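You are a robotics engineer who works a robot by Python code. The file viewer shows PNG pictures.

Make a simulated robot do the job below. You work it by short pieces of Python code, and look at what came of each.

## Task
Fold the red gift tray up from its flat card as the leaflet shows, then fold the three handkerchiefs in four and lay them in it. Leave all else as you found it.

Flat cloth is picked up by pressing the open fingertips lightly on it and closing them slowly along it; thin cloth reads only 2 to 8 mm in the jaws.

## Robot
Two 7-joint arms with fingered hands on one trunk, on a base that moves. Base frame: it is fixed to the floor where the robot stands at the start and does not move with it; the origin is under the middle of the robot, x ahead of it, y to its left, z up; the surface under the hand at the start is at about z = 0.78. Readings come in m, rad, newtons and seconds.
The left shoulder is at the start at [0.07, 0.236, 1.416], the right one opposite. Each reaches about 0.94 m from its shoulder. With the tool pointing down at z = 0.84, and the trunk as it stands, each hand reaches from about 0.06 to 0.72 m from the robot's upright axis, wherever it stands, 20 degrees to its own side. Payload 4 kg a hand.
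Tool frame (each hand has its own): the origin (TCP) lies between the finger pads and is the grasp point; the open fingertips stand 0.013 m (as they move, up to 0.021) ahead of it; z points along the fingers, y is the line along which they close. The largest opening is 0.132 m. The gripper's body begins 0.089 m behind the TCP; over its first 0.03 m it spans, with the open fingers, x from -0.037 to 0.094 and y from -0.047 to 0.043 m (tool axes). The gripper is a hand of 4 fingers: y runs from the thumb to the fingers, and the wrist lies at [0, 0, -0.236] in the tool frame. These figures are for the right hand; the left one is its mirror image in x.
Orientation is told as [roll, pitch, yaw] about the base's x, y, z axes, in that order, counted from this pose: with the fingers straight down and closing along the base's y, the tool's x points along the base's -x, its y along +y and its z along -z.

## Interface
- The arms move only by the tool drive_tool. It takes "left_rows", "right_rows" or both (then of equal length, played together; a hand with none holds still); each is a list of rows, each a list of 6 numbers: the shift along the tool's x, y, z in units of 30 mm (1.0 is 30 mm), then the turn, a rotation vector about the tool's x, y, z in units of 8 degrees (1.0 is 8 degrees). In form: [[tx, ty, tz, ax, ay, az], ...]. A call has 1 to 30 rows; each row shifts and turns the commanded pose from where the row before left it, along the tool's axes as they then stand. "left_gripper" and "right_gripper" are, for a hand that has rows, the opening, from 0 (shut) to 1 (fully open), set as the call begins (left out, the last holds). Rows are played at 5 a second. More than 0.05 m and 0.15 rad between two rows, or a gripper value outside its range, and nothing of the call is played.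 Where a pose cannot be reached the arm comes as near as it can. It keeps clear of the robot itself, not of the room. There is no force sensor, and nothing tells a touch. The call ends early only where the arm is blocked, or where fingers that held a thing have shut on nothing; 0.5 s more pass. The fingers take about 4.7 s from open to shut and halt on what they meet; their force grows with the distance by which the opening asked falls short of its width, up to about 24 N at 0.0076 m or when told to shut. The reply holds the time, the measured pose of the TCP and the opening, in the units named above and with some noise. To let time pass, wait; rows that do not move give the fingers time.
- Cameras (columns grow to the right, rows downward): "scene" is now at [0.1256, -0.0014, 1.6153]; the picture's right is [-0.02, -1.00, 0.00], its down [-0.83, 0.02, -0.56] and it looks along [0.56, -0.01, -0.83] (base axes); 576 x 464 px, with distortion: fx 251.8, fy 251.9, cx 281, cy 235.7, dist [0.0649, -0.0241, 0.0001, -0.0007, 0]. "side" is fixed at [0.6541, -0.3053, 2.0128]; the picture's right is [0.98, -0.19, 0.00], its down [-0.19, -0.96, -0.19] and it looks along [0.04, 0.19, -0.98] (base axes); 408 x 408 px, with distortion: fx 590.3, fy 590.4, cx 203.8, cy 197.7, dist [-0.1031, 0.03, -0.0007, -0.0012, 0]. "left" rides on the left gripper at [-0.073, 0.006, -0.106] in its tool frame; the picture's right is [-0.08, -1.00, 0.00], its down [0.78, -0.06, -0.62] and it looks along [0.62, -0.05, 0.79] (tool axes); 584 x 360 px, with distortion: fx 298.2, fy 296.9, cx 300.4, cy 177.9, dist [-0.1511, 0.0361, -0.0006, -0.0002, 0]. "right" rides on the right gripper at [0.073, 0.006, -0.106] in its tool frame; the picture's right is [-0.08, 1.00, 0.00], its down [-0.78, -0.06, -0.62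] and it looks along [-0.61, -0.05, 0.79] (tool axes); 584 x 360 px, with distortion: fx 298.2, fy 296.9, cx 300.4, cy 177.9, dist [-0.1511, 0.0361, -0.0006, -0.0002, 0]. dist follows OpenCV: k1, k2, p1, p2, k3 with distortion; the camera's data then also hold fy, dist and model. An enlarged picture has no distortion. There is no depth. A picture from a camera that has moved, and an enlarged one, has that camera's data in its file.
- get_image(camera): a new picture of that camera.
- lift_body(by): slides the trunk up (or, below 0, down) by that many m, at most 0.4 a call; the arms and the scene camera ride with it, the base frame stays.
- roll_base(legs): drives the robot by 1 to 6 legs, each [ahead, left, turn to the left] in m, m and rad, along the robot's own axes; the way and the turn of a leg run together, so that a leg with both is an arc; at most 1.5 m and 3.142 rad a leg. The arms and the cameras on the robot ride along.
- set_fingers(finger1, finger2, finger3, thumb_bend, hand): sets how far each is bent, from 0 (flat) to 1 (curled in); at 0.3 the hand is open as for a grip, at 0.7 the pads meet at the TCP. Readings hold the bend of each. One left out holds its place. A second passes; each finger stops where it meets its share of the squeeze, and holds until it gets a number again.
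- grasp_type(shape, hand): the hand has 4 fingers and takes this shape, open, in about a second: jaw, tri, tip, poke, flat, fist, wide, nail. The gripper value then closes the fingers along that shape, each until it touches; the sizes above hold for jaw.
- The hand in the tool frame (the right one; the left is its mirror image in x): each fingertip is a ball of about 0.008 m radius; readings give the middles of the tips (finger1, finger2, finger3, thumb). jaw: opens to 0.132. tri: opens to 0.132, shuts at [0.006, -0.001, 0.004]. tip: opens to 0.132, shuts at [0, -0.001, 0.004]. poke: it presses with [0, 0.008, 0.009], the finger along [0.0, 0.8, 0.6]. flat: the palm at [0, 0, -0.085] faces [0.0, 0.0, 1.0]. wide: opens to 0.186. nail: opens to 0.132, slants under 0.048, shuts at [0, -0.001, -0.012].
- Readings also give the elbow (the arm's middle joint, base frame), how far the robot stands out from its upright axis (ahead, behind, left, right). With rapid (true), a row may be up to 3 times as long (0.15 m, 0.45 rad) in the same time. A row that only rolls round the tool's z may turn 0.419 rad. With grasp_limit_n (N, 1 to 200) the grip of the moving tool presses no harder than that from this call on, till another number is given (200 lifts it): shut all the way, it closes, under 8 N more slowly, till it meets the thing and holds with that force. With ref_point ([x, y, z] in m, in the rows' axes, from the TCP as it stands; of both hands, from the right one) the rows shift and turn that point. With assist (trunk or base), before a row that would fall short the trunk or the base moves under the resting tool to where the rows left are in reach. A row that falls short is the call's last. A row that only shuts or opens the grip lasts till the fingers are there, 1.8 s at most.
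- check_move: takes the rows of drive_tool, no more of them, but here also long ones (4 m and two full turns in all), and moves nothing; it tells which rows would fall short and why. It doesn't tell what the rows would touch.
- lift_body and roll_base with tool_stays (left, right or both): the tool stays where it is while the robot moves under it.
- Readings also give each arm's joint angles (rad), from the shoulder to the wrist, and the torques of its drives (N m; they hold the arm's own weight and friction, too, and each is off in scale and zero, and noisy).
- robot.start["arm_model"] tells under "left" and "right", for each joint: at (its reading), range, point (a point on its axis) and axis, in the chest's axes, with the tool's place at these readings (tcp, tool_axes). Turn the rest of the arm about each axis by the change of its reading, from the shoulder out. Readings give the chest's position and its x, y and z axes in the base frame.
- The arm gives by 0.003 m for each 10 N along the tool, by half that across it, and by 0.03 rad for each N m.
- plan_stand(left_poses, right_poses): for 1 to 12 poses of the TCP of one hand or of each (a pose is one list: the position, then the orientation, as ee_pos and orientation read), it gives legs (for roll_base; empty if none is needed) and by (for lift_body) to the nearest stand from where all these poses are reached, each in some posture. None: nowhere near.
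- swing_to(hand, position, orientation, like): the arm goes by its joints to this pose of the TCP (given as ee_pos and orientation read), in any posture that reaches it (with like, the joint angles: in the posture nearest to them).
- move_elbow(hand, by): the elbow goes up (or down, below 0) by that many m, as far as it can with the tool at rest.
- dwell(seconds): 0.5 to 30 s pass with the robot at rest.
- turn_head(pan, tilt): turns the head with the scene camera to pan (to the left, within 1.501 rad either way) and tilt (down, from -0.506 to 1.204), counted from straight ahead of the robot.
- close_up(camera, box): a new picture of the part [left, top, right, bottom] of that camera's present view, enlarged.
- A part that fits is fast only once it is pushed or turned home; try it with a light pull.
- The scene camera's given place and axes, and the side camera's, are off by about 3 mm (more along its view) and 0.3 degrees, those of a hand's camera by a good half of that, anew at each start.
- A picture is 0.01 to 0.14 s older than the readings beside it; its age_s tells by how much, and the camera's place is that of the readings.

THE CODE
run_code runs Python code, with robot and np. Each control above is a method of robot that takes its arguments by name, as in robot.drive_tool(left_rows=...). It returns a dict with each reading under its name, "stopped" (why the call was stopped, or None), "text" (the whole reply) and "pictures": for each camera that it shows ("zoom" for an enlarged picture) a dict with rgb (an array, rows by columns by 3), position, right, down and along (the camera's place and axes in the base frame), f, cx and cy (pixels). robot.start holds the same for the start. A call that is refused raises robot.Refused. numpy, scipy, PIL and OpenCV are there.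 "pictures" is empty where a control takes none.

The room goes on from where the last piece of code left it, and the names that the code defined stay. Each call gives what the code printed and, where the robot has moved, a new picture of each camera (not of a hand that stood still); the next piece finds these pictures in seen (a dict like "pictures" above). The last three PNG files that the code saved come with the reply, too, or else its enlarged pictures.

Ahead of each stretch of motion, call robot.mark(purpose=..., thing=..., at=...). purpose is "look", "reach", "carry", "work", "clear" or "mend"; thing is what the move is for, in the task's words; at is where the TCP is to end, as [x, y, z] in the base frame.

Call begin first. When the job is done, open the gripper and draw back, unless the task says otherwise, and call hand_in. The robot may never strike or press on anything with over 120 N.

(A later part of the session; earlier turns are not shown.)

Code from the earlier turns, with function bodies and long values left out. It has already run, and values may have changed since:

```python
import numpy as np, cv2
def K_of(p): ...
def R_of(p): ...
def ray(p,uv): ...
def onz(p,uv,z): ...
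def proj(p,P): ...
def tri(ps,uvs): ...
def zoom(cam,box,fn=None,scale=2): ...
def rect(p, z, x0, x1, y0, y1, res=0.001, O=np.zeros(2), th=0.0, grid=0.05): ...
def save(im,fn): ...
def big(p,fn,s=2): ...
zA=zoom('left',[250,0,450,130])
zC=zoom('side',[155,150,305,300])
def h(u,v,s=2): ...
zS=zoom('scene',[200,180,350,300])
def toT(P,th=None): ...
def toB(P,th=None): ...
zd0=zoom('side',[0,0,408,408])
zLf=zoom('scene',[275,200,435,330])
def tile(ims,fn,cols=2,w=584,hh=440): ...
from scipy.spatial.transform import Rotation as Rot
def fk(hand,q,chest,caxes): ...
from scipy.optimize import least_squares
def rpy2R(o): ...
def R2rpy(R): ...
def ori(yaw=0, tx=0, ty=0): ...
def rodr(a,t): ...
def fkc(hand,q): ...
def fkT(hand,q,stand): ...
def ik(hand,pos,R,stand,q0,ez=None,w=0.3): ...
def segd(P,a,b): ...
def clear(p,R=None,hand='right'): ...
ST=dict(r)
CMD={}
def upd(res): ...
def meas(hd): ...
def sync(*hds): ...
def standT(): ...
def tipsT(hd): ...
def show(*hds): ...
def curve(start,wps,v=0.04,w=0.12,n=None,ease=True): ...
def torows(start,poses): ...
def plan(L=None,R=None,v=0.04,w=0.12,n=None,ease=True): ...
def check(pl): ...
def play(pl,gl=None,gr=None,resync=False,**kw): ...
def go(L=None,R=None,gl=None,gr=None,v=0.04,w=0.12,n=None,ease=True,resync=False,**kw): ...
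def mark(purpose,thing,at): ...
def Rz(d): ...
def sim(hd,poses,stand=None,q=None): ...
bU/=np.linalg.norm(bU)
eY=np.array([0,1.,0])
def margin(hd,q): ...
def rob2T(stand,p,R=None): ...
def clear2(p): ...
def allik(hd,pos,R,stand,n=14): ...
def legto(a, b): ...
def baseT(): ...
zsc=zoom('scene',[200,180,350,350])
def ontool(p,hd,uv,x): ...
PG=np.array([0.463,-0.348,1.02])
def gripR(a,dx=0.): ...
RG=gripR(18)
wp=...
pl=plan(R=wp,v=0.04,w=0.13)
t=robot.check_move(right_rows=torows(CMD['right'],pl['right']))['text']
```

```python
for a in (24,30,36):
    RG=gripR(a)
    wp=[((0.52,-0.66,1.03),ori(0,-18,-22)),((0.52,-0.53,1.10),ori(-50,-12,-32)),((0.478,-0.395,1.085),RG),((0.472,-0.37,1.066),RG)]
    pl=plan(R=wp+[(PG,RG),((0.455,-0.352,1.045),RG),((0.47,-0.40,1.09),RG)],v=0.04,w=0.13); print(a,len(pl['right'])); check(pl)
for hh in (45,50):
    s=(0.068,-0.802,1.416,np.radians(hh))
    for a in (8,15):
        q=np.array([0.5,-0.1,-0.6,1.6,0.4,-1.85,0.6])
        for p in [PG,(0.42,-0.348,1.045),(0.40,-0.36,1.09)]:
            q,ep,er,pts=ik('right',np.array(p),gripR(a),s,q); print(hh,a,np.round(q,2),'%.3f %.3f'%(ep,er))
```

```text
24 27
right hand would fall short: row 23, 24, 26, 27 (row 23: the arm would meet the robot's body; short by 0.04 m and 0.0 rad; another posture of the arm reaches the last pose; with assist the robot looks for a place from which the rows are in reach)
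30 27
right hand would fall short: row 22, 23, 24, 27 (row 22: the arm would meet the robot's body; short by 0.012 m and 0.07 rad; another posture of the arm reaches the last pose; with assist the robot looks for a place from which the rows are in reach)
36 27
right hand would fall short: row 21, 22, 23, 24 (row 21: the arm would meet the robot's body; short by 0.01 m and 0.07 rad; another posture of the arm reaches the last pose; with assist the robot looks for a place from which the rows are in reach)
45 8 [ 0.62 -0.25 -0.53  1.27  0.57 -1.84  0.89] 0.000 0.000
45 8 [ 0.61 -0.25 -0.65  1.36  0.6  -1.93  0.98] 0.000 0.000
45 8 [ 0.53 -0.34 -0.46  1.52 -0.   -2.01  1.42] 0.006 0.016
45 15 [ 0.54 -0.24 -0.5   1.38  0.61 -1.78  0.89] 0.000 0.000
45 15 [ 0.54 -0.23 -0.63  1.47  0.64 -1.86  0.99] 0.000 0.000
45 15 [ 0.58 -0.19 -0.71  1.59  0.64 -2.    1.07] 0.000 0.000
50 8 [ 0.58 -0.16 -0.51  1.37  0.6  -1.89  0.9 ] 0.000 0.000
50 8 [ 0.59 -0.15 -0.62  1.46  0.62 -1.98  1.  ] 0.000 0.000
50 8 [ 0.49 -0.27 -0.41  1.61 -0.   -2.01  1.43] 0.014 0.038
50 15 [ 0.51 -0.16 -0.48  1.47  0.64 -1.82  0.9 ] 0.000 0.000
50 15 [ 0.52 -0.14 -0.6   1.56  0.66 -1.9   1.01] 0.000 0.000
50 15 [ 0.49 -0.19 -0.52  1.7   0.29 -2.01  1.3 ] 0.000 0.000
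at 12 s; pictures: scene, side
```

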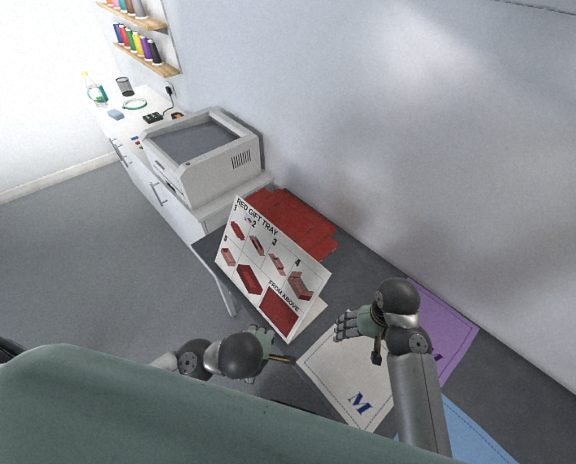

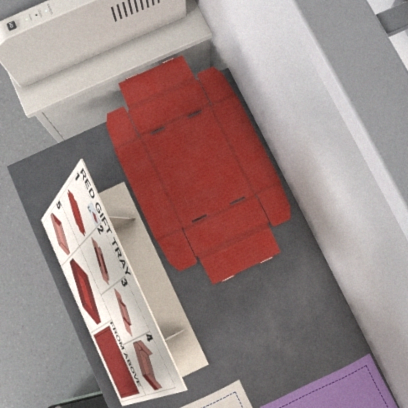

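```python
bx,by,bh=baseT(); cB=np.array([bx,by,0])
def rotb(wp,d): return (Rz(d)@(np.array(wp[0])-cB)+cB,Rz(d)@wp[1])
RG=gripR(15); D=15
pre=rotb(((0.474,-0.365,1.085),RG),-D); print(pre[0])
wp=[((0.53,-0.67,1.03),ori(-10,-18,-20)),pre]
full=wp+[rotb(x,-D) for x in [(PG,RG),((0.43,-0.35,1.045),RG),((0.43,-0.37,1.085),RG)]]
pl=plan(R=full,v=0.04,w=0.13); check(pl)
t=robot.check_move(right_rows=torows(CMD['right'],pl['right']))['text']
if 'fall short' not in t:
    mark('reach','leaflet',PG)
    go(R=wp,gr=0.55,w=0.13); show('right')
    upd(robot.roll_base(legs=[[0,0,float(np.radians(D))]])); sync(); show('right')
```

```text
[ 0.5749 -0.485   1.085 ]
every row is in reach
NOTE ["right joints allow a turn about the tool's z of: [2.094, -0.698]"]
t 17.6 stopped None stand [ 0.069 -0.801  1.416  0.586]
right T [ 0.5735 -0.4856  1.0862] d [-1.4 -0.6  1.2] dR [0.1 0.1 0.3] z [ 0.05  0.22 -0.97] y [ 0.93 -0.38 -0.03] w 0.0728 jaw
   q [ 0.55 -0.15 -0.42  1.62  0.41 -1.99  1.07] tq [16.87 -6.    0.72  7.06 -0.06  0.15 -0.03] elb [ 0.39 -0.8   1.14]
t 19.0 stopped None stand [ 0.069 -0.801  1.416  0.86 ]
right T [ 0.4718 -0.3625  1.0859] d [0. 0. 0.] dR [0. 0. 0.] z [-0.01  0.23 -0.97] y [ 0.99 -0.12 -0.03] w 0.0728 jaw
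   q [ 0.55 -0.15 -0.42  1.62  0.4  -1.99  1.07] tq [16.53 -6.87  0.35  7.42 -0.02  0.2   0.02] elb [ 0.37 -0.71  1.14]
at 19 s; pictures: scene, right, left, side
```

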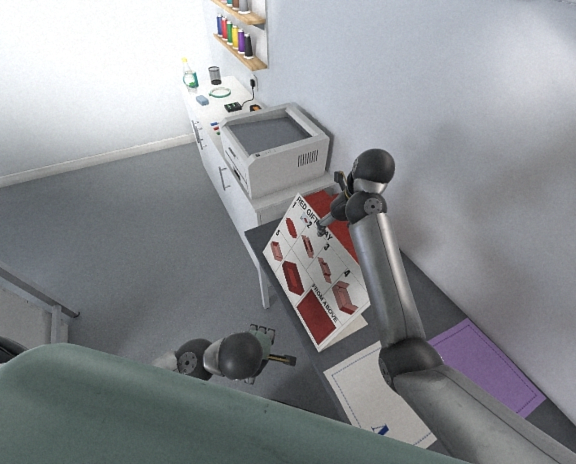

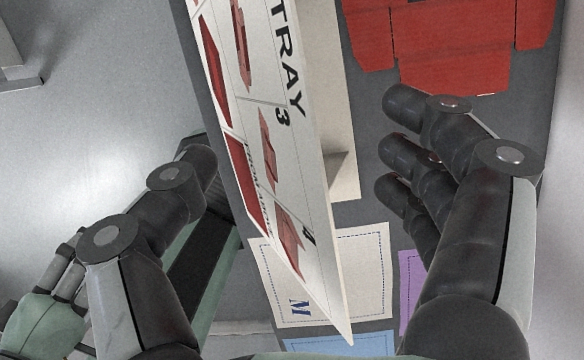

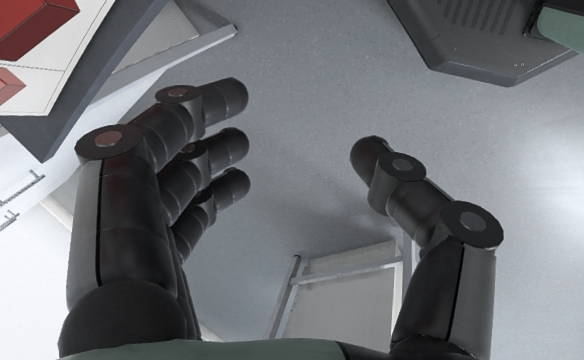

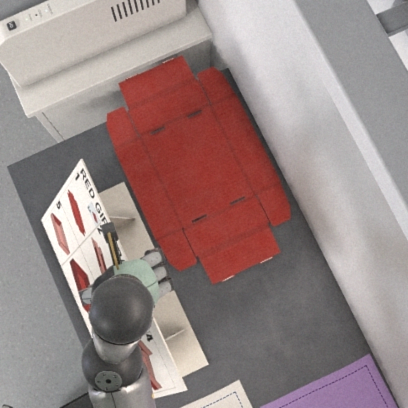

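```python
pr_=seen['right']
print(proj(pr_,toB([[0.480,-0.559,1.040],[0.479,-0.40,1.040],[0.479,-0.30,1.040]])))
e=toT(onz(pr_,[[352,346],[323,170],[297,10]],1.040)); print(e)
if abs(e[1,0]-0.48)<0.008:
    PG=np.array([0.464,-0.348,1.018])
    go(R=[(PG,RG)],v=0.02); show('right')
    go(R=[(PG,RG)],gr=0.0,n=1,grasp_limit_n=18); show('right')
    if ST['right_gripper_width']>0.012:
        go(R=[(PG,RG)],n=4); show('right')
    print(ST['right_fingertips'])
```

```text
[[355.404  342.1574]
 [328.0736 184.5584]
 [296.1663   9.2632]]
[[ 0.4765 -0.5643  1.04  ]
 [ 0.4775 -0.3898  1.04  ]
 [ 0.4793 -0.3004  1.04  ]]
NOTE ["right joints allow a turn about the tool's z of: [2.618, 0.0]"]
t 20.4 stopped None stand [ 0.068 -0.8    1.416  0.86 ]
right T [ 0.4635 -0.348   1.0177] d [-0.5  0.  -0.3] dR [-0.2  0.1  0.2] z [-0.    0.22 -0.97] y [ 0.99 -0.13 -0.03] w 0.0728 jaw
   q [ 0.48 -0.19 -0.42  1.5   0.42 -1.81  1.05] tq [15.93 -7.05 -0.15  8.07 -0.06  0.26 -0.01] elb [ 0.35 -0.72  1.13]
NOTE ["right joints allow a turn about the tool's z of: [2.618, 0.0]"]
t 23.7 stopped None stand [ 0.068 -0.8    1.416  0.86 ]
right T [ 0.4636 -0.3482  1.0174] d [-0.4 -0.2 -0.6] dR [-0.1  0.2  0.2] z [-0.    0.22 -0.97] y [ 0.99 -0.13 -0.03] w 0.0009 jaw
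   q [ 0.48 -0.19 -0.42  1.5   0.41 -1.81  1.05] tq [16.96 -7.94 -0.01  7.89 -0.1   0.1  -0.03] elb [ 0.35 -0.72  1.13]
[[0.0229, 0.0064, 0.0047], [0.0004, 0.0065, 0.0052], [-0.023, 0.0066, 0.0056], [-0.0008, -0.0089, 0.0037]]
at 24 s; pictures: scene, right, side
```

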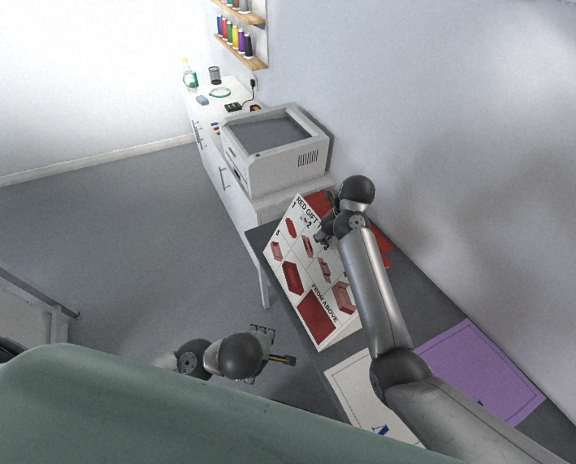

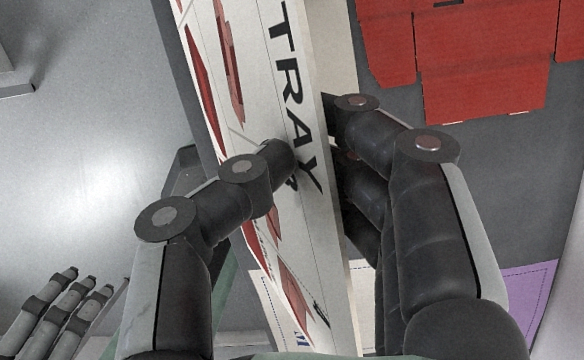

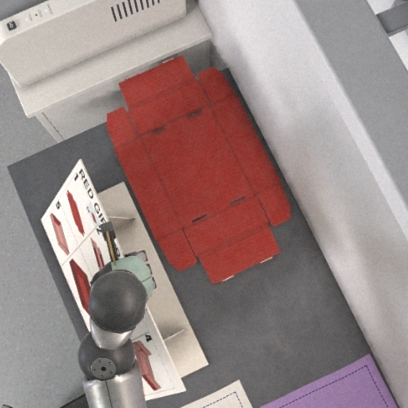

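```python
tq0=np.array(ST['right_joint torques'])
mark('carry','leaflet',(0.452,-0.348,1.032))
go(R=[((0.452,-0.348,1.032),RG)],n=4); show('right'); print(ST['right_fingertips'])
big(zoom('scene',[240,180,400,360]),'a.png')
```

```text
NOTE ["right joints allow a turn about the tool's z of: [2.443, -0.175]"]
t 24.9 stopped None stand [ 0.068 -0.8    1.416  0.86 ]
right T [ 0.4513 -0.3476  1.0323] d [-0.7  0.4  0.3] dR [-0.1  0.1  0.1] z [-0.    0.22 -0.97] y [ 0.99 -0.13 -0.03] w 0.0 jaw
   q [ 0.48 -0.18 -0.45  1.53  0.42 -1.85  1.08] tq [17.76 -8.22  0.3   8.   -0.09  0.2   0.  ] elb [ 0.35 -0.72  1.13]
[[0.0233, 0.0064, 0.0048], [0.0012, 0.0065, 0.0054], [-0.023, 0.0066, 0.0056], [-0.0008, -0.0089, 0.0037]]
at 25 s; pictures: scene, right, side, a.png
```

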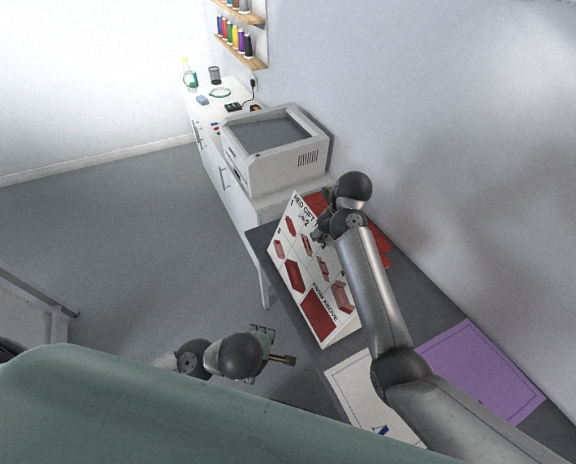

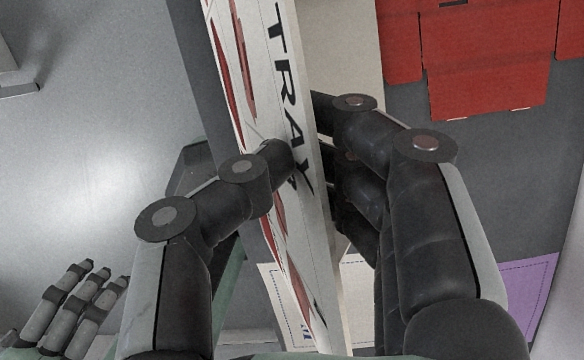

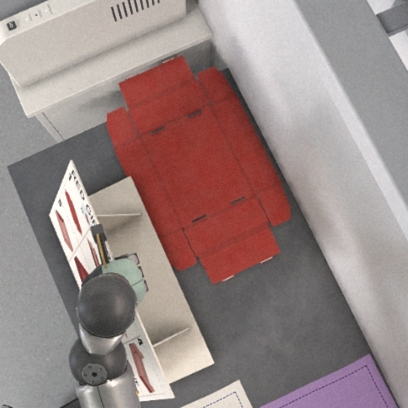

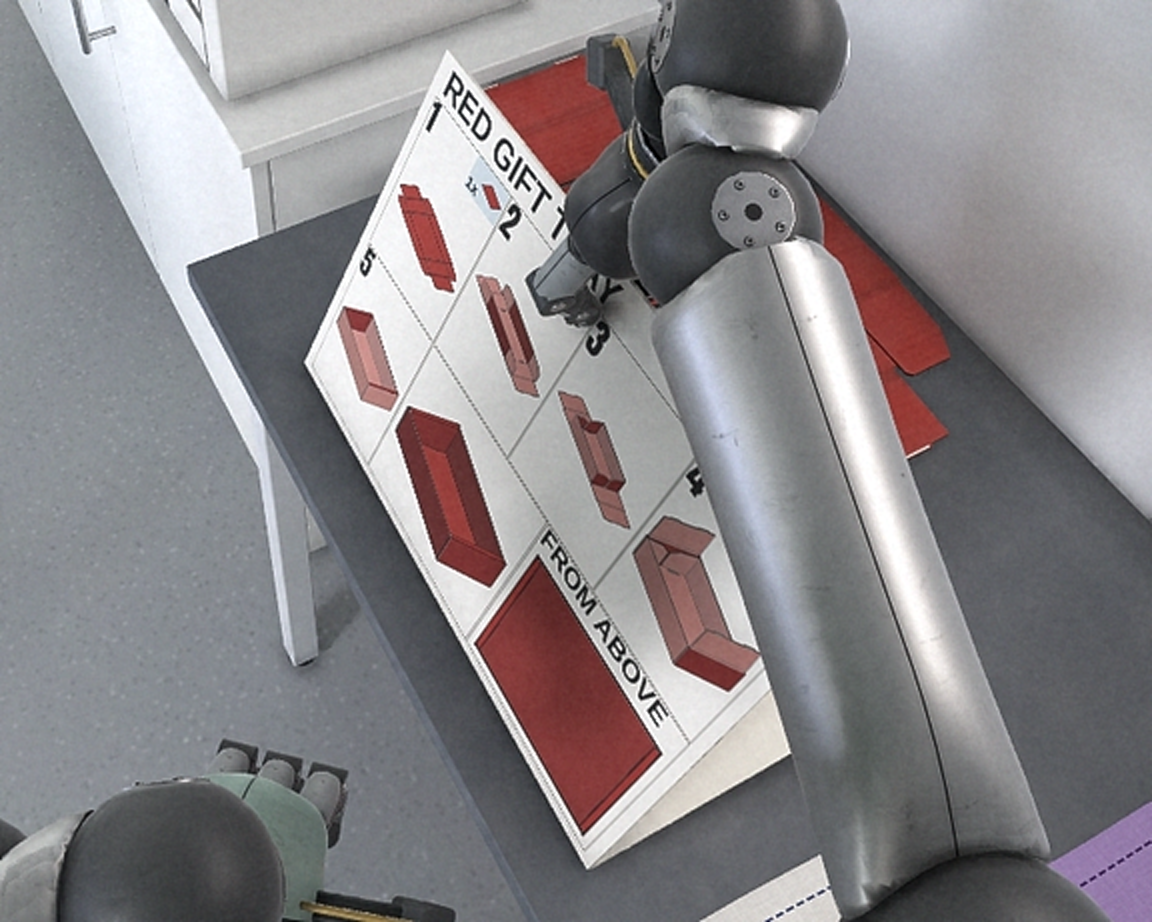

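```python
pl=plan(R=[((0.435,-0.35,1.05),RG),((0.435,-0.37,1.088),RG)],v=0.012); check(pl)
mark('carry','leaflet',(0.435,-0.37,1.088))
play(pl); show('right'); print(ST['right_fingertips'])
zq=zoom('scene',[240,170,400,360]); big(zq,'a.png')
zw=zoom('side',[20,130,280,408]); big(zw,'b.png')
```

```text
every row is in reach
NOTE ["right joints allow a turn about the tool's z of: [1.745, -0.175]"]
t 26.9 stopped None stand [ 0.068 -0.8    1.416  0.86 ]
right T [ 0.4348 -0.3691  1.0877] d [-0.2  0.9 -0.3] dR [-0.1  0.2  0.2] z [-0.    0.22 -0.97] y [ 0.99 -0.13 -0.03] w 0.0 jaw
   q [ 0.5  -0.16 -0.47  1.7   0.33 -2.01  1.2 ] tq [17.58 -7.38  0.71  7.69  0.08  0.22 -0.04] elb [ 0.36 -0.72  1.13]
[[0.0233, 0.0064, 0.0048], [0.0012, 0.0065, 0.0054], [-0.0236, 0.006, 0.0042], [0.0003, -0.0107, 0.0038]]
at 27 s; pictures: scene, right, side, a.png, b.png
```

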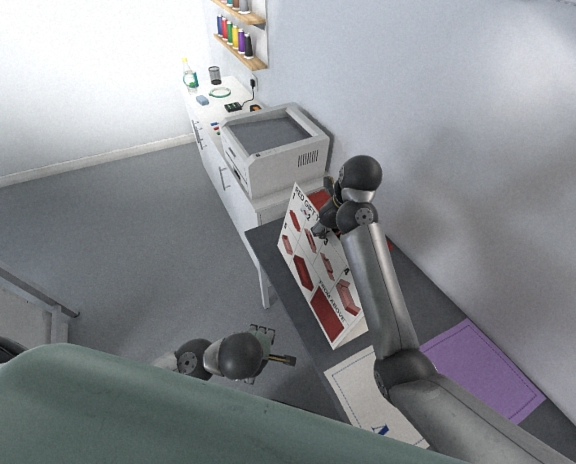

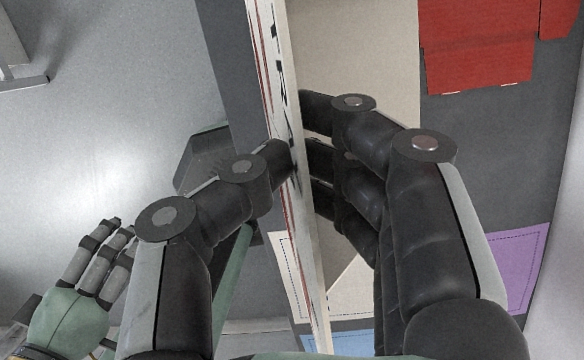

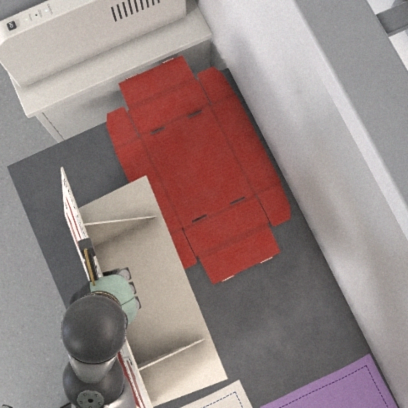

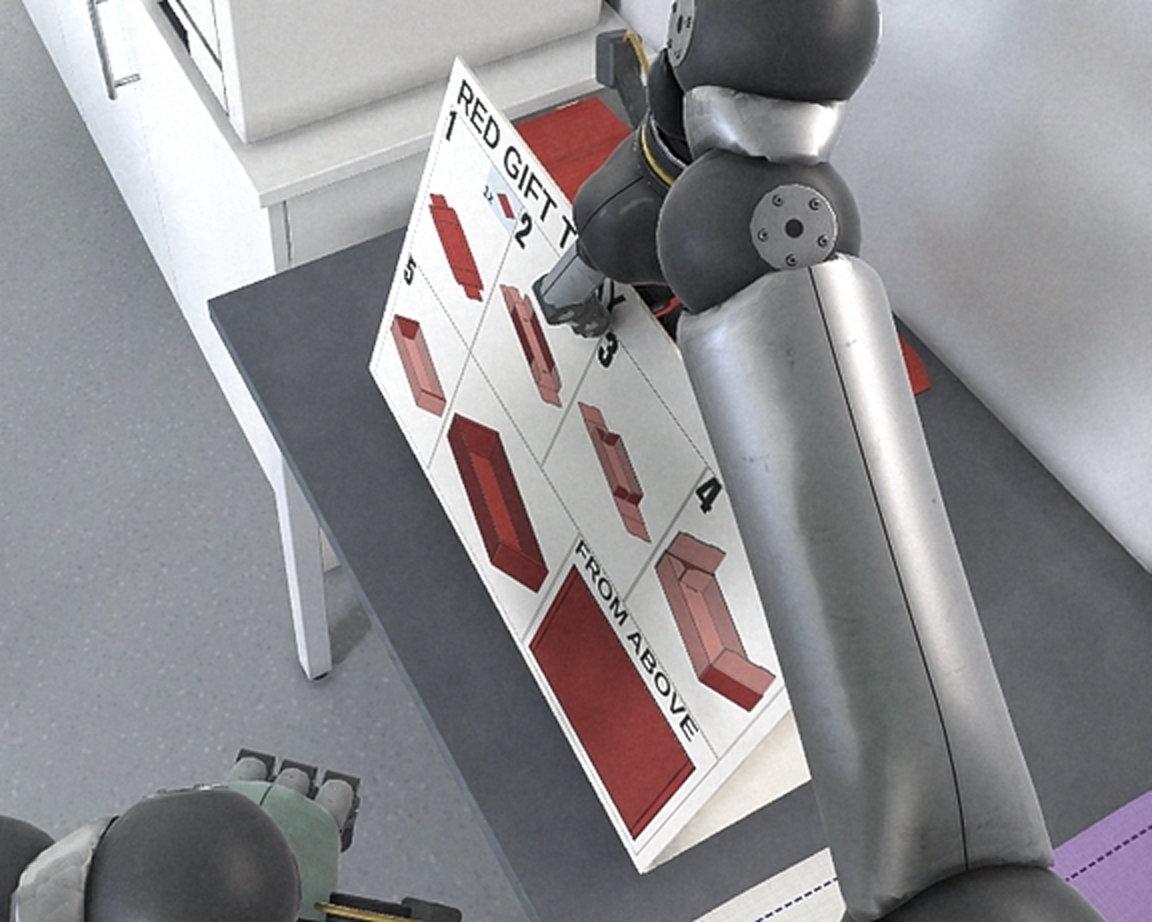

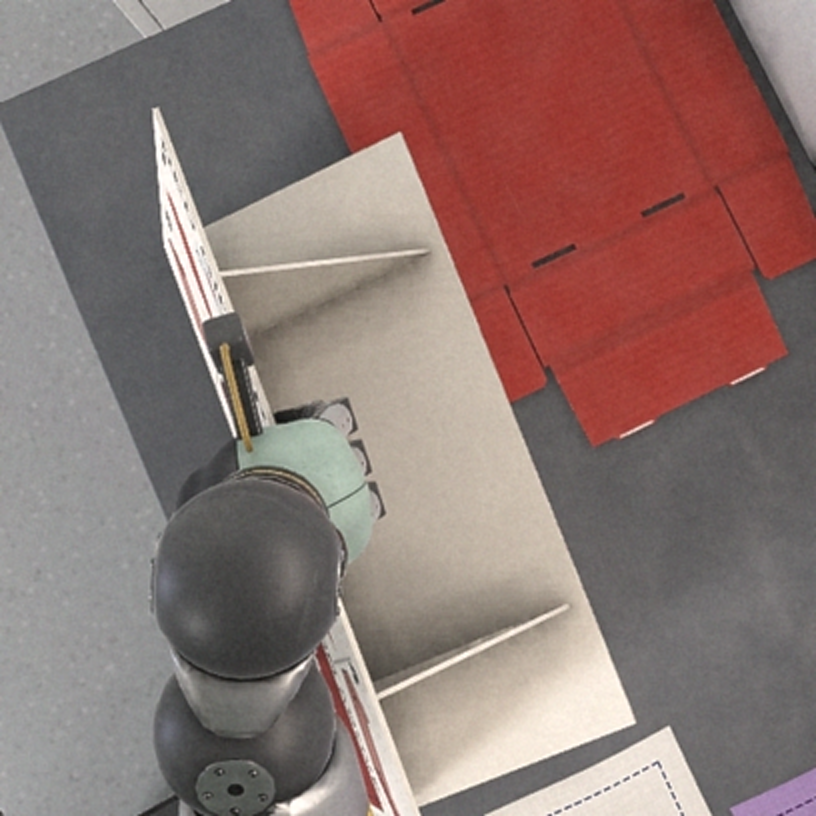

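```python
LM={'TL':(0.478,-0.138,1.040),'TR':(0.479,-0.559,1.040),'BL':(0.322,-0.138,0.776),'BR':(0.323,-0.559,0.776),'KL':(0.521,-0.137,0.775),'KR':(0.521,-0.558,0.775)}
def fitleaf(obs,x0=None):
    def X(x,k): return Rot.from_rotvec(x[3:]).apply(np.array(LM[k])-PG)+x[:3]
    def f(x): return np.concatenate([(proj(p,toB(X(x,k)))[0]-np.array(uv))/p['f']*1000 for p,k,uv in obs])
    s=least_squares(f,np.r_[meas('right')[0],0,0,0] if x0 is None else x0)
    print('fit',s.x[:3],np.degrees(s.x[3:]),'res',np.round(s.fun,1))
    for k in LM: print(k,X(s.x,k))
    return s.x
xl=fitleaf([(zq,'TL',h(457,57)),(zq,'BL',h(369,369)),(zq,'BR',h(640,872)),(zw,'TL',h(156,107)),(zw,'BL',h(163,243)),(zw,'KL',h(401,131)),(zw,'KR',h(635,722))])
```

```text
fit [ 0.434  -0.3694  1.0882] [ -1.0051 -17.7695  -2.8639] res [-2.1 -3.1 -3.6  0.3 -3.8  0.6  0.9  1.7  3.1  3.6  3.6 -0.5  5.  -1.7]
TL [ 0.4515 -0.1598  1.1115]
TR [ 0.4306 -0.5802  1.1158]
BL [ 0.3835 -0.1591  0.8124]
BR [ 0.3626 -0.5796  0.8168]
KL [ 0.5731 -0.1674  0.8723]
KR [ 0.5513 -0.5878  0.8763]
at 27 s; pictures: none, as the robot has not moved
```

```python
def legpath(a,leg,n=12):
    out=[]
    for s in np.linspace(0,1,n):
        u=np.array(leg[:2])*s;t=leg[2]*s
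        V=np.eye(2) if abs(t)<1e-6 else np.array([[np.sin(t),-(1-np.cos(t))],[1-np.cos(t),np.sin(t)]])/t
        d=V@u;c,sn=np.cos(a[2]),np.sin(a[2]); out.append((a[0]+c*d[0]-sn*d[1],a[1]+sn*d[0]+c*d[1],a[2]+t))
    return out
b0=baseT(); b1=(-0.03,-0.82,np.radians(-5)); b2=(0.10,-0.85,np.radians(-40))
legs=[legto(b0,b1),legto(b1,b2)]; print(legs)
C=np.array([Rot.from_rotvec(xl[3:]).apply(np.array(LM[k])-PG)+xl[:3] for k in LM]+[meas('right')[0]])
mx=0
for b in legpath(b0,legs[0])+legpath(b1,legs[1]):
    Q=(C-np.array([b0[0],b0[1],0]))@Rz(np.degrees(b[2]-b0[2])).T+np.array([b[0],b[1],0]); mx=max(mx,Q[:,0].max())
print('max x',mx); print(Q)
if mx<0.80:
    mark('carry','leaflet',(0.55,-1.37,1.02))
    upd(robot.roll_base(legs=legs)); sync(); show('right')
    upd(robot.turn_head(pan=-0.1,tilt=0.9))
```

```text
[[-0.09875222471011895, 0.021037133136542183, -0.9476843795645274], [0.1336532353294919, 0.02237879031593618, -0.6108652381980153]]
max x 0.8023147299978538
[[ 0.7478 -1.2278  1.1115]
 [ 0.3271 -1.2121  1.1158]
 [ 0.7476 -1.1599  0.8124]
 [ 0.327  -1.1442  0.8168]
 [ 0.7417 -1.3496  0.8723]
 [ 0.321  -1.3329  0.8763]
 [ 0.5383 -1.2137  1.0877]]
at 27 s; pictures: none, as the robot has not moved
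```

```python
b1=(-0.06,-0.82,np.radians(-5)); b2=(0.10,-0.865,np.radians(-41))
legs=[legto(b0,b1),legto(b1,b2)]; print(legs)
mx=0
for b in legpath(b0,legs[0])+legpath(b1,legs[1]):
    Q=(C-np.array([b0[0],b0[1],0]))@Rz(np.degrees(b[2]-b0[2])).T+np.array([b[0],b[1],0]); mx=max(mx,Q[:,0].max())
print('max x',mx); print(Q)
if mx<0.79:
    mark('carry','leaflet',(0.55,-1.37,1.02))
    upd(robot.roll_base(legs=legs)); sync(); show('right')
    upd(robot.turn_head(pan=-0.1,tilt=0.9))
```

```text
[[-0.1276060748359353, 0.03278231405050969, -0.9476843795645274], [0.16760713067098668, 0.02144528625248181, -0.6283185307179586]]
max x 0.7838314693303072
[[ 0.7411 -1.2541  1.1115]
 [ 0.3208 -1.231   1.1158]
 [ 0.7421 -1.1861  0.8124]
 [ 0.3218 -1.1631  0.8168]
 [ 0.7329 -1.3757  0.8723]
 [ 0.3126 -1.3517  0.8763]
 [ 0.5319 -1.2363  1.0877]]
t 32.1 stopped None stand [ 0.1   -0.868  1.416 -0.747]
right T [ 0.5177 -1.2487  1.0879] d [0. 0. 0.] dR [0. 0. 0.] z [ 0.22 -0.   -0.97] y [-0.16 -0.99 -0.03] w 0.0 jaw
   q [ 0.49 -0.16 -0.48  1.7   0.33 -2.01  1.2 ] tq [16.76 -6.97  0.21  7.99 -0.01  0.23  0.06] elb [ 0.17 -1.16  1.13]
at 33 s; pictures: scene, right, left, side
```

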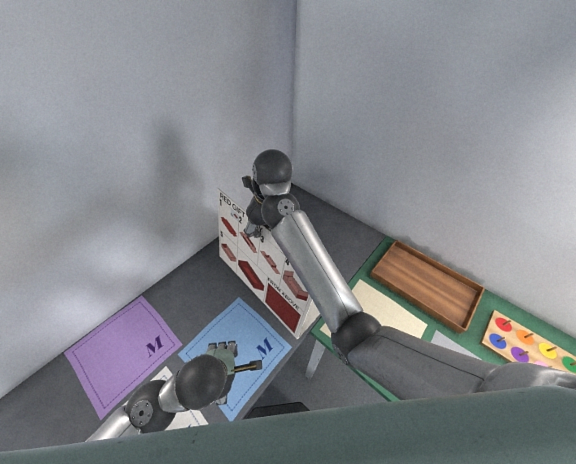

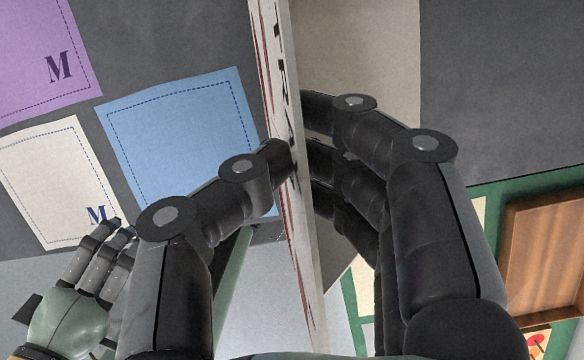

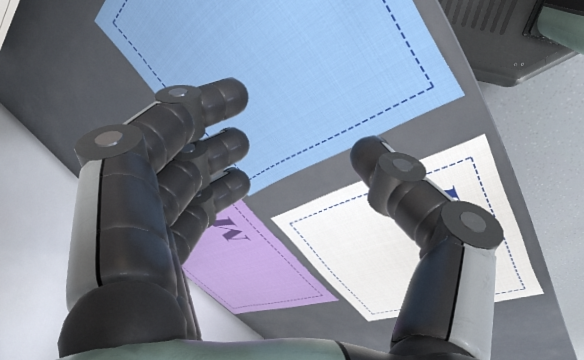

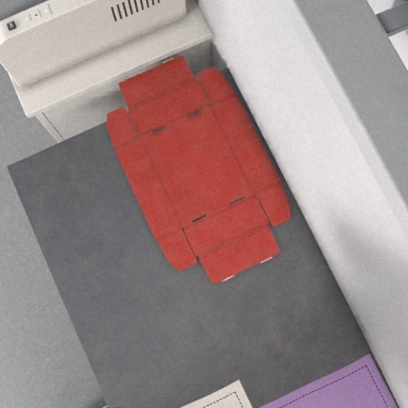

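```python
Rp=Rz(np.degrees(baseT()[2]-b0[2]))@RG; db=Rz(np.degrees(baseT()[2]-b0[2])-1.5)@np.array([1.,0,0])
F0=np.array([0.56,-1.235,0.776])
def arcp(d): return F0+db*d+np.array([0,0,np.sqrt(0.2806**2-d*d)])
wp=[(arcp(0.062)+[0,0,0.025],Rp),(arcp(0.064),Rp),(arcp(0.105),Rp),(arcp(0.142),Rp)]
pl=plan(R=wp,v=0.014); print(len(pl['right']),wp[-1][0]); check(pl)
t=robot.check_move(right_rows=torows(CMD['right'],pl['right']))['text']
if 'fall short' not in t:
    play(pl); show('right')
    zq=zoom('scene',[200,160,380,360]); big(zq,'a.png')
```

```text
14 [ 0.5511 -1.3767  1.018 ]
every row is in reach
NOTE ["right joints allow a turn about the tool's z of: [2.967, -5.411]"]
t 36.6 stopped None stand [ 0.1   -0.868  1.416 -0.747]
right T [ 0.5508 -1.3767  1.0183] d [-0.3  0.   0.3] dR [ 0.1 -0.  -0.2] z [ 0.23 -0.01 -0.97] y [-0.17 -0.99 -0.03] w 0.0 jaw
   q [ 0.63 -0.2  -0.16  1.26  0.27 -1.71  0.97] tq [19.6  -5.24 -1.    7.42 -0.22  0.1  -0.08] elb [ 0.2  -1.19  1.16]
at 37 s; pictures: scene, right, side, a.png
```

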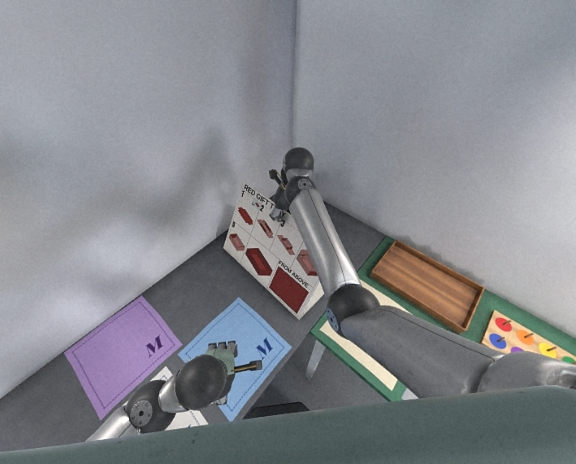

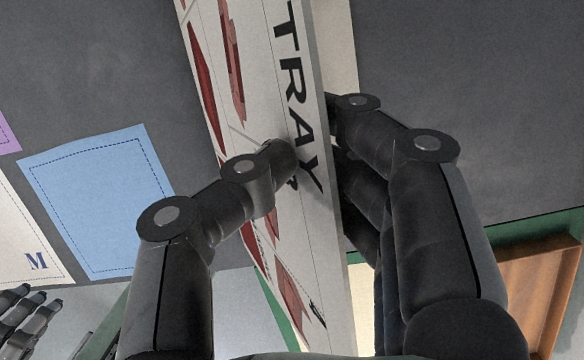

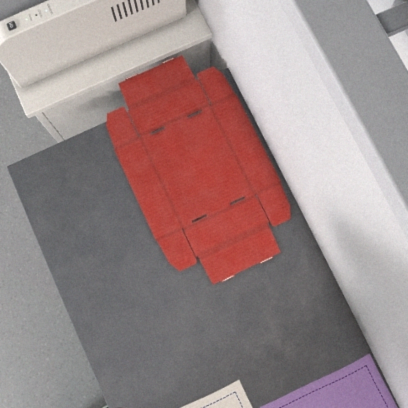

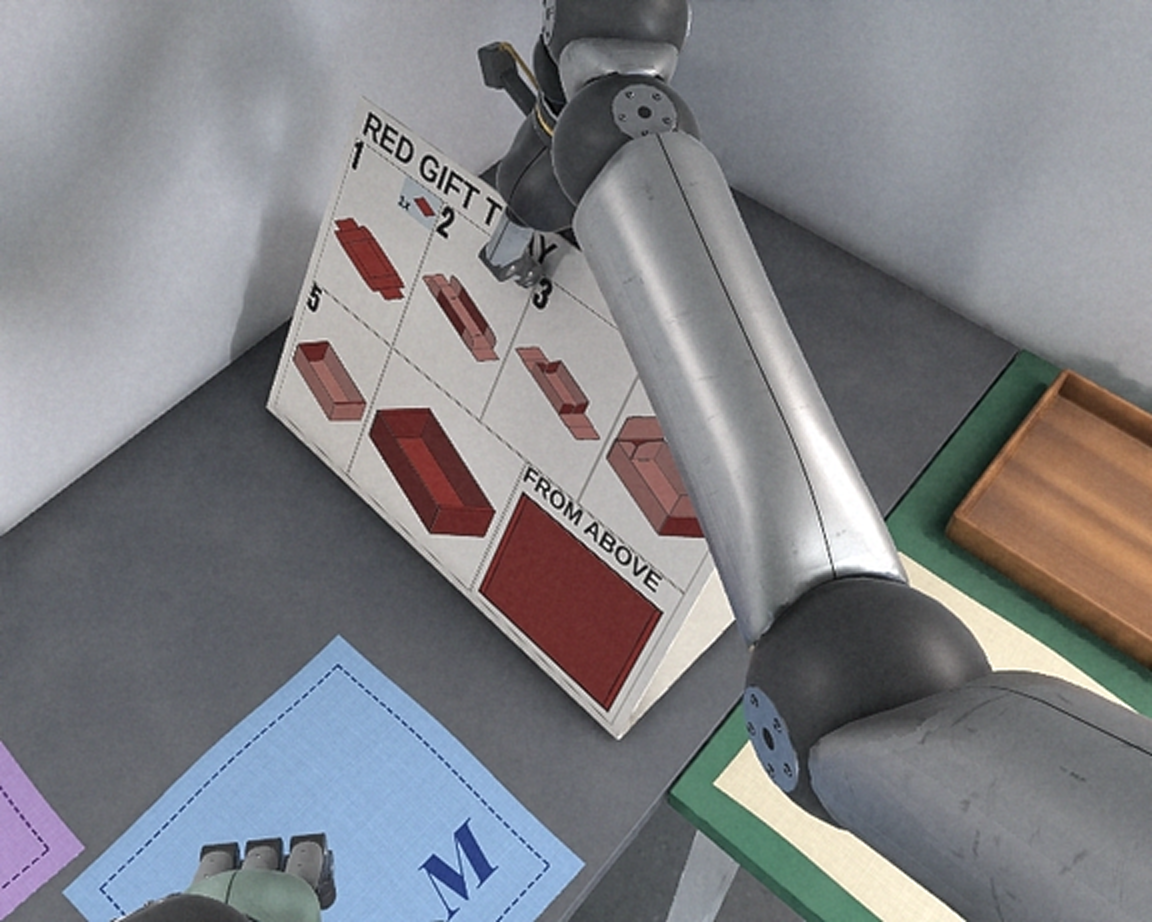

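```python
PARK=(arcp(0.142),Rp); PARKB=baseT()
stP=standT()
endp=rob2T(stP,[0.40,-0.17,0.93],ori(-60,-10))
mark('clear','leaflet',endp[0])
go(R=[PARK],gr=0.4,n=5,grasp_limit_n=200); show('right')
wp=[(PARK[0]+db*0.010+[0,0,0.04],Rp),(PARK[0]+[-0.02,0.03,0.062],Rp),(PARK[0]+[-0.08,0.14,0.02],Rz(10)@Rp),endp]
pl=plan(R=wp,v=0.04); check(pl); print(endp[0])
```

```text
NOTE ["right joints allow a turn about the tool's z of: [2.967, -5.411]"]
t 39.1 stopped None stand [ 0.1   -0.868  1.416 -0.747]
right T [ 0.5511 -1.3767  1.0183] d [-0.   0.   0.3] dR [-0.1  0.  -0.1] z [ 0.22 -0.01 -0.97] y [-0.17 -0.99 -0.03] w 0.0519 jaw
   q [ 0.63 -0.2  -0.17  1.26  0.27 -1.71  0.98] tq [19.62 -5.22 -0.83  8.03 -0.1   0.16  0.  ] elb [ 0.2  -1.19  1.16]
every row is in reach
[ 0.2777 -1.2647  0.93  ]
at 39 s; pictures: scene, right, side
```

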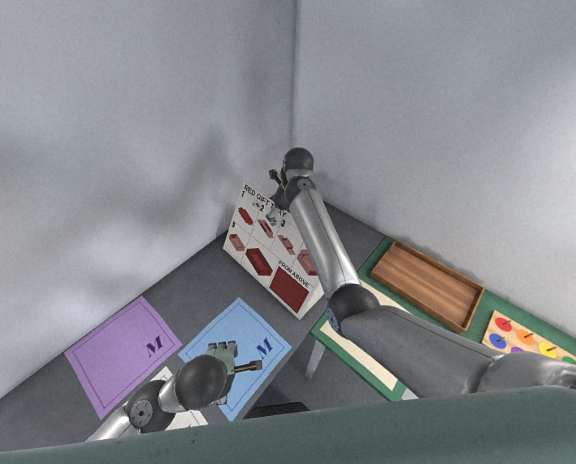

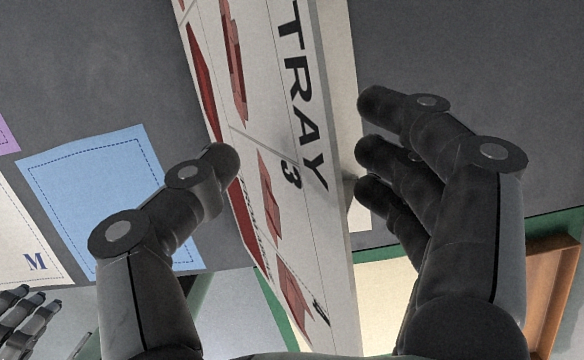

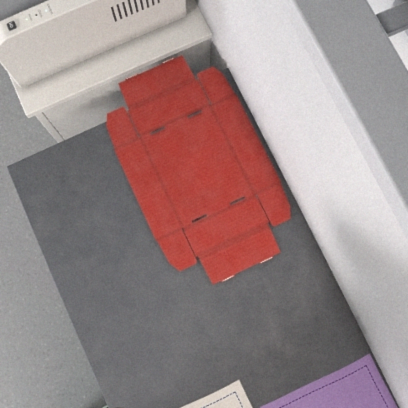

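```python
wp=[(PARK[0]+db*0.010+[0,0,0.035],Rp),(PARK[0]+[-0.03,0.03,0.06],Rp)]
pl=plan(R=wp,v=0.025); check(pl)
b0=baseT(); b2=(0.0,-0.31,0.)
legs=[legto(b0,b2)]; print(legs)
Hh=np.array([wp[-1][0],meas('left')[0]])
for b in legpath(b0,legs[0],7):
    print(np.round(b,2),np.round((Hh-np.array([b0[0],b0[1],0]))@Rz(np.degrees(b[2]-b0[2])).T+np.array([b[0],b[1],0]),3).ravel())
mark('clear','leaflet',wp[-1][0])
play(pl)
mark('reach','red gift tray',(0.62,-0.40,1.08))
upd(robot.roll_base(legs=legs)); sync(); show()
upd(robot.turn_head(pan=0.0,tilt=1.1))
upd(robot.grasp_type(shape='nail',hand='left')); print(ST['left_fingertips'],ST['left_bend'],ST['left_gripper_width'])
```

```text
every row is in reach
[[-0.3020625338228146, 0.4928380131344824, 0.7465820830351891]]
[ 0.1  -0.87 -0.75] [ 0.521 -1.347  1.078  0.384 -0.968  0.919]
[ 0.11 -0.77 -0.62] [ 0.59  -1.195  1.078  0.407 -0.837  0.919]
[ 0.11 -0.67 -0.5 ] [ 0.64  -1.036  1.078  0.414 -0.703  0.919]
[ 0.1  -0.58 -0.37] [ 0.67  -0.872  1.078  0.404 -0.57   0.919]
[ 0.08 -0.49 -0.25] [ 0.68  -0.706  1.078  0.378 -0.439  0.919]
[ 0.05 -0.4  -0.12] [ 0.668 -0.54   1.078  0.336 -0.312  0.919]
[-0.   -0.31  0.  ] [ 0.636 -0.376  1.078  0.278 -0.192  0.919]
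NOTE ["right joints allow a turn about the tool's z of: [2.443, -0.873]"]
t 43.7 stopped None stand [-0.006 -0.311  1.416  0.006]
left T [ 0.2714 -0.1923  0.9189] d [0. 0. 0.] dR [0. 0. 0.] z [ 0.26  0.01 -0.96] y [ 0.96 -0.    0.26] w 0.0452 jaw
   q [-0.31  0.52 -0.65  2.35 -0.4  -1.6   1.22] tq [ 1.15  0.91  2.16 11.4   0.2   0.25 -0.1 ] elb [-0.01  0.08  1.11]
right T [ 0.6298 -0.3752  1.0788] d [0. 0. 0.] dR [0. 0. 0.] z [ 0.17  0.14 -0.97] y [ 0.55 -0.83 -0.03] w 0.0519 jaw
   q [ 0.59 -0.16 -0.26  1.52  0.3  -1.93  1.02] tq [18.5  -3.74  0.45  7.6  -0.02  0.2  -0.04] elb [ 0.28 -0.49  1.15]
[[-0.0237, 0.0962, -0.0074], [-0.0001, 0.0732, 0.0038], [0.0229, 0.0955, -0.007], [0.0003, -0.0733, 0.0042]] [0.08, 0.31, 0.08, 0.32] 0.1308
at 46 s; pictures: scene, right, left, side
```

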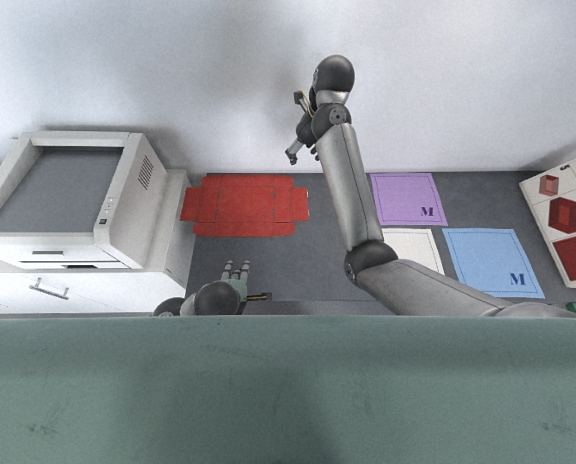

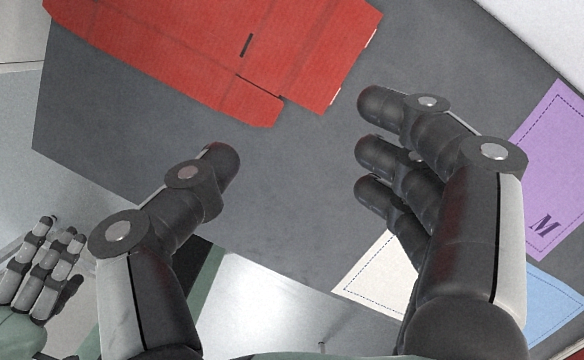

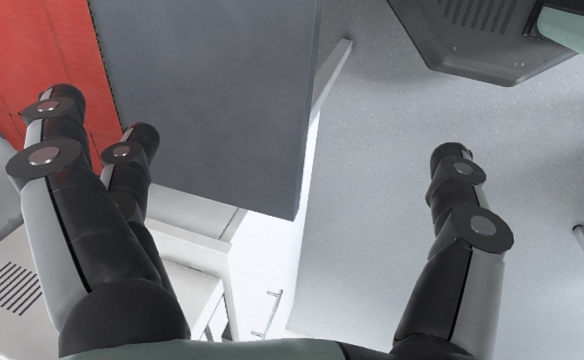

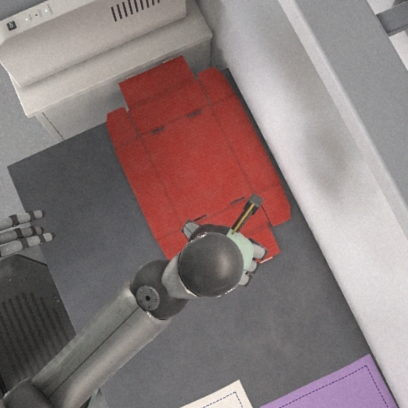

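```python
pl=plan(L=[((0.50,-0.175,0.87),ori(-90,-6)),((0.615,-0.171,0.82),ori(-90)),((0.62,-0.171,0.797),ori(-90))],
        R=[((0.58,-0.45,0.99),ori(-80,-8)),((0.50,-0.50,0.88),ori(0,0,-5))],v=0.04,w=0.13)
check(pl)
t=robot.check_move(**{k+'_rows':torows(CMD[k],x) for k,x in pl.items()})['text']
if 'fall short' not in t:
    mark('reach','red gift tray',(0.62,-0.171,0.787))
    play(pl,gl=0.44,gr=0.15); show(); print(ST['left_fingertips'],ST['left_bend'])
    big(zoom('left',[0,0,584,360]),'a.png')
```

```text
every row is in reach
NOTE ["left joints allow a turn about the tool's z of: [4.189, -3.84]", "right joints allow a turn about the tool's z of: [5.411, 0.0]"]
t 51.1 stopped None stand [-0.003 -0.316  1.417 -0.001]
left T [ 0.6195 -0.173   0.7977] d [-0.5 -2.   0.7] dR [0.2 0.  0.1] z [-0.  0. -1.] y [1. 0. 0.] w 0.0583 nail
   q [ 0.6  -0.05 -0.18  0.74 -0.23 -1.33  0.4 ] tq [13.69 -1.84  1.02 10.61 -0.02  0.24 -0.15] elb [ 0.28 -0.1   1.15]
right T [ 0.5005 -0.4999  0.8796] d [ 0.5  0.1 -0.4] dR [ 0.2 -0.3 -0.2] z [ 0.01  0.09 -1.  ] y [0.   1.   0.09] w 0.0203 jaw
   q [ 0.16 -0.18  0.21  1.61 -0.58 -1.78 -1.18] tq [11.87 -2.49 -2.07  7.42  0.05  0.07  0.03] elb [ 0.15 -0.5   1.08]
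[[-0.0229, 0.1024, -0.012], [0.0003, 0.037, -0.0041], [0.0228, 0.1033, -0.0121], [-0.0002, -0.0379, -0.0047]] [0.01, 0.54, 0.01, 0.42]
at 51 s; pictures: scene, right, left, side, a.png
```

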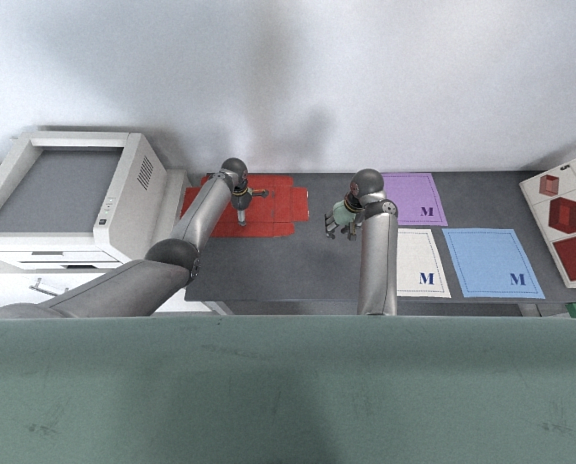

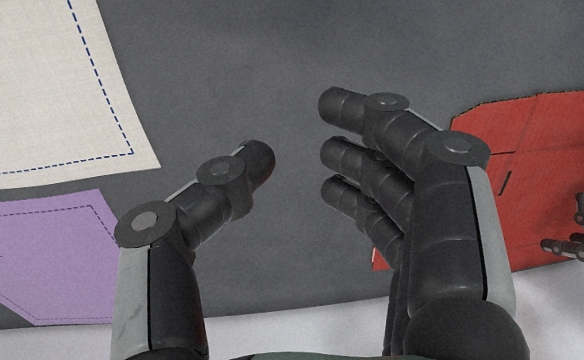

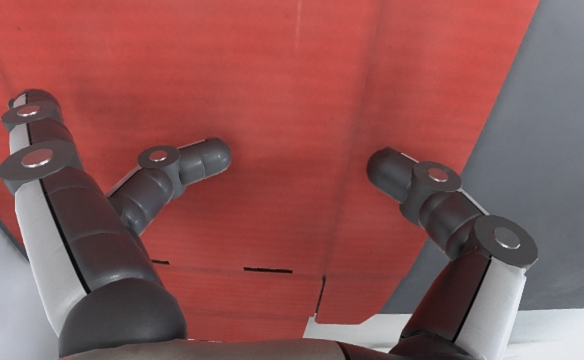

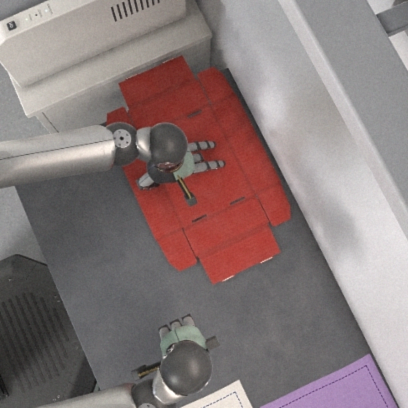

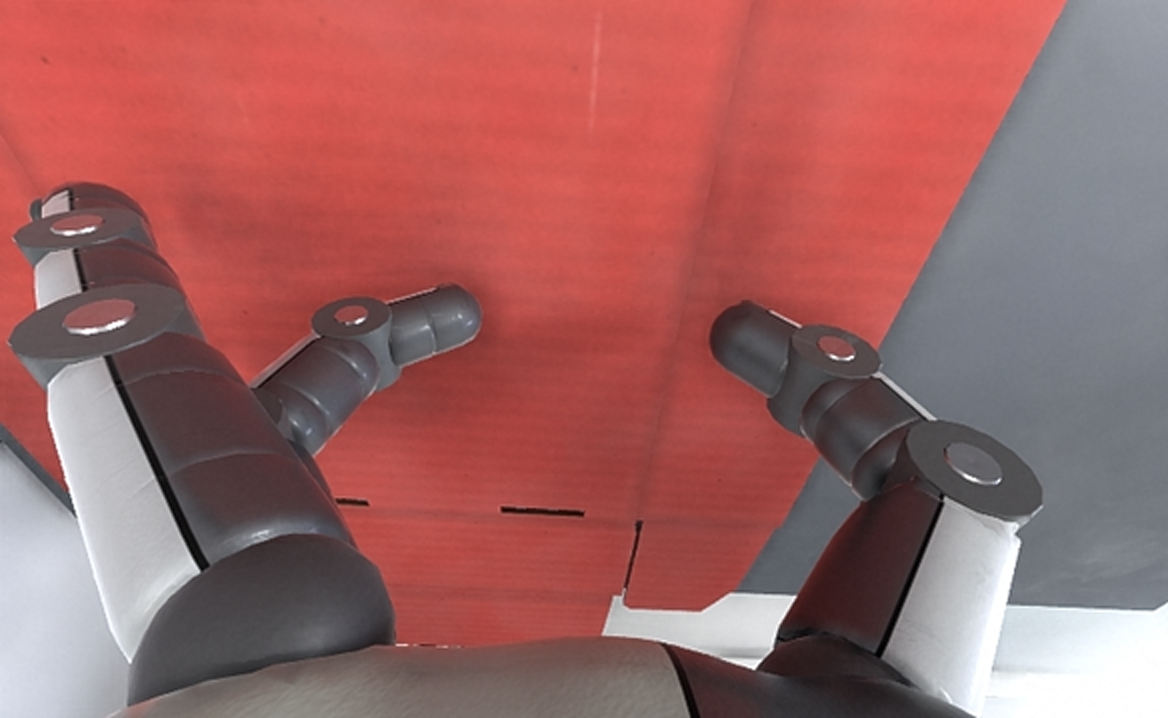

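```python
zl2=zoom('left',[0,0,584,360])
print(toT(tri([zl2,zA],[h(583,517),h(829,207)])[0]),toT(tri([zl2,zA],[h(501,508),h(861,5)])[0]),toT(tri([zl2,zA],[h(702,610),h(468,574)])[0]),toT(tri([zl2,zA],[h(639,522),h(814,331)])[0]))
print(toT(onz(zl2,[h(583,517),h(501,508),h(368,503),h(639,522),h(782,527),h(1066,0)],0.775)))
def tq(hd): return np.array(ST[hd+'_joint torques'])
def jac(hd):
    p,a,R=fkT(hd,np.array(ST[hd+'_joint angles']),standT()); return np.array([np.cross(a[i],p[7]-p[i]) for i in range(7)]),a
def force(hd,t0):
    J,a=jac(hd); W=np.array([1,1,1,1,2.5,2.5,2.5])[:,None]
    return -np.linalg.lstsq(J*W,(tq(hd)-t0)*W[:,0],rcond=None)[0]   # force on the hand
mark('reach','red gift tray',(0.62,-0.171,0.786))
go(L=[((0.62,-0.171,0.792),None)],gl=0.68,n=3); print(ST['left_fingertips'],ST['left_gripper_width'])
t0=tq('left')
for z in [0.789,0.787,0.785,0.783,0.781]:
    go(L=[((0.62,-0.171,z),None)],n=1); F=force('left',t0); print(z,meas('left')[0],F,np.array(ST['left_fingertips'])[[1,3]].ravel())
    if F[2]>4: break
```

```text
[ 0.618  -0.0605  0.7797] [ 0.6525 -0.0647  0.7801] [0.5501 0.0207 0.7785] [ 0.5937 -0.0585  0.7796]
[[ 0.6172 -0.0532  0.775 ]
 [ 0.653  -0.057   0.775 ]
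 [ 0.7098 -0.0561  0.775 ]
 [ 0.592  -0.0514  0.775 ]
 [ 0.5272 -0.0526  0.775 ]
 [ 0.527  -0.2475  0.775 ]]
NOTE ["left joints allow a turn about the tool's z of: [4.189, -3.84]"]
[[-0.0229, 0.1024, -0.012], [-0.0005, 0.0505, 0.0051], [0.0228, 0.1033, -0.0121], [-0.0005, -0.0555, 0.0047]] 0.0844
NOTE ["left joints allow a turn about the tool's z of: [4.014, -3.665]"]
0.789 [ 0.6205 -0.1729  0.7957] [-2.1729  0.3329  5.7061] [ 0.0002  0.0534  0.0052  0.     -0.0564  0.0032]
at 53 s; pictures: scene, left, side, 106_zoom.png
```

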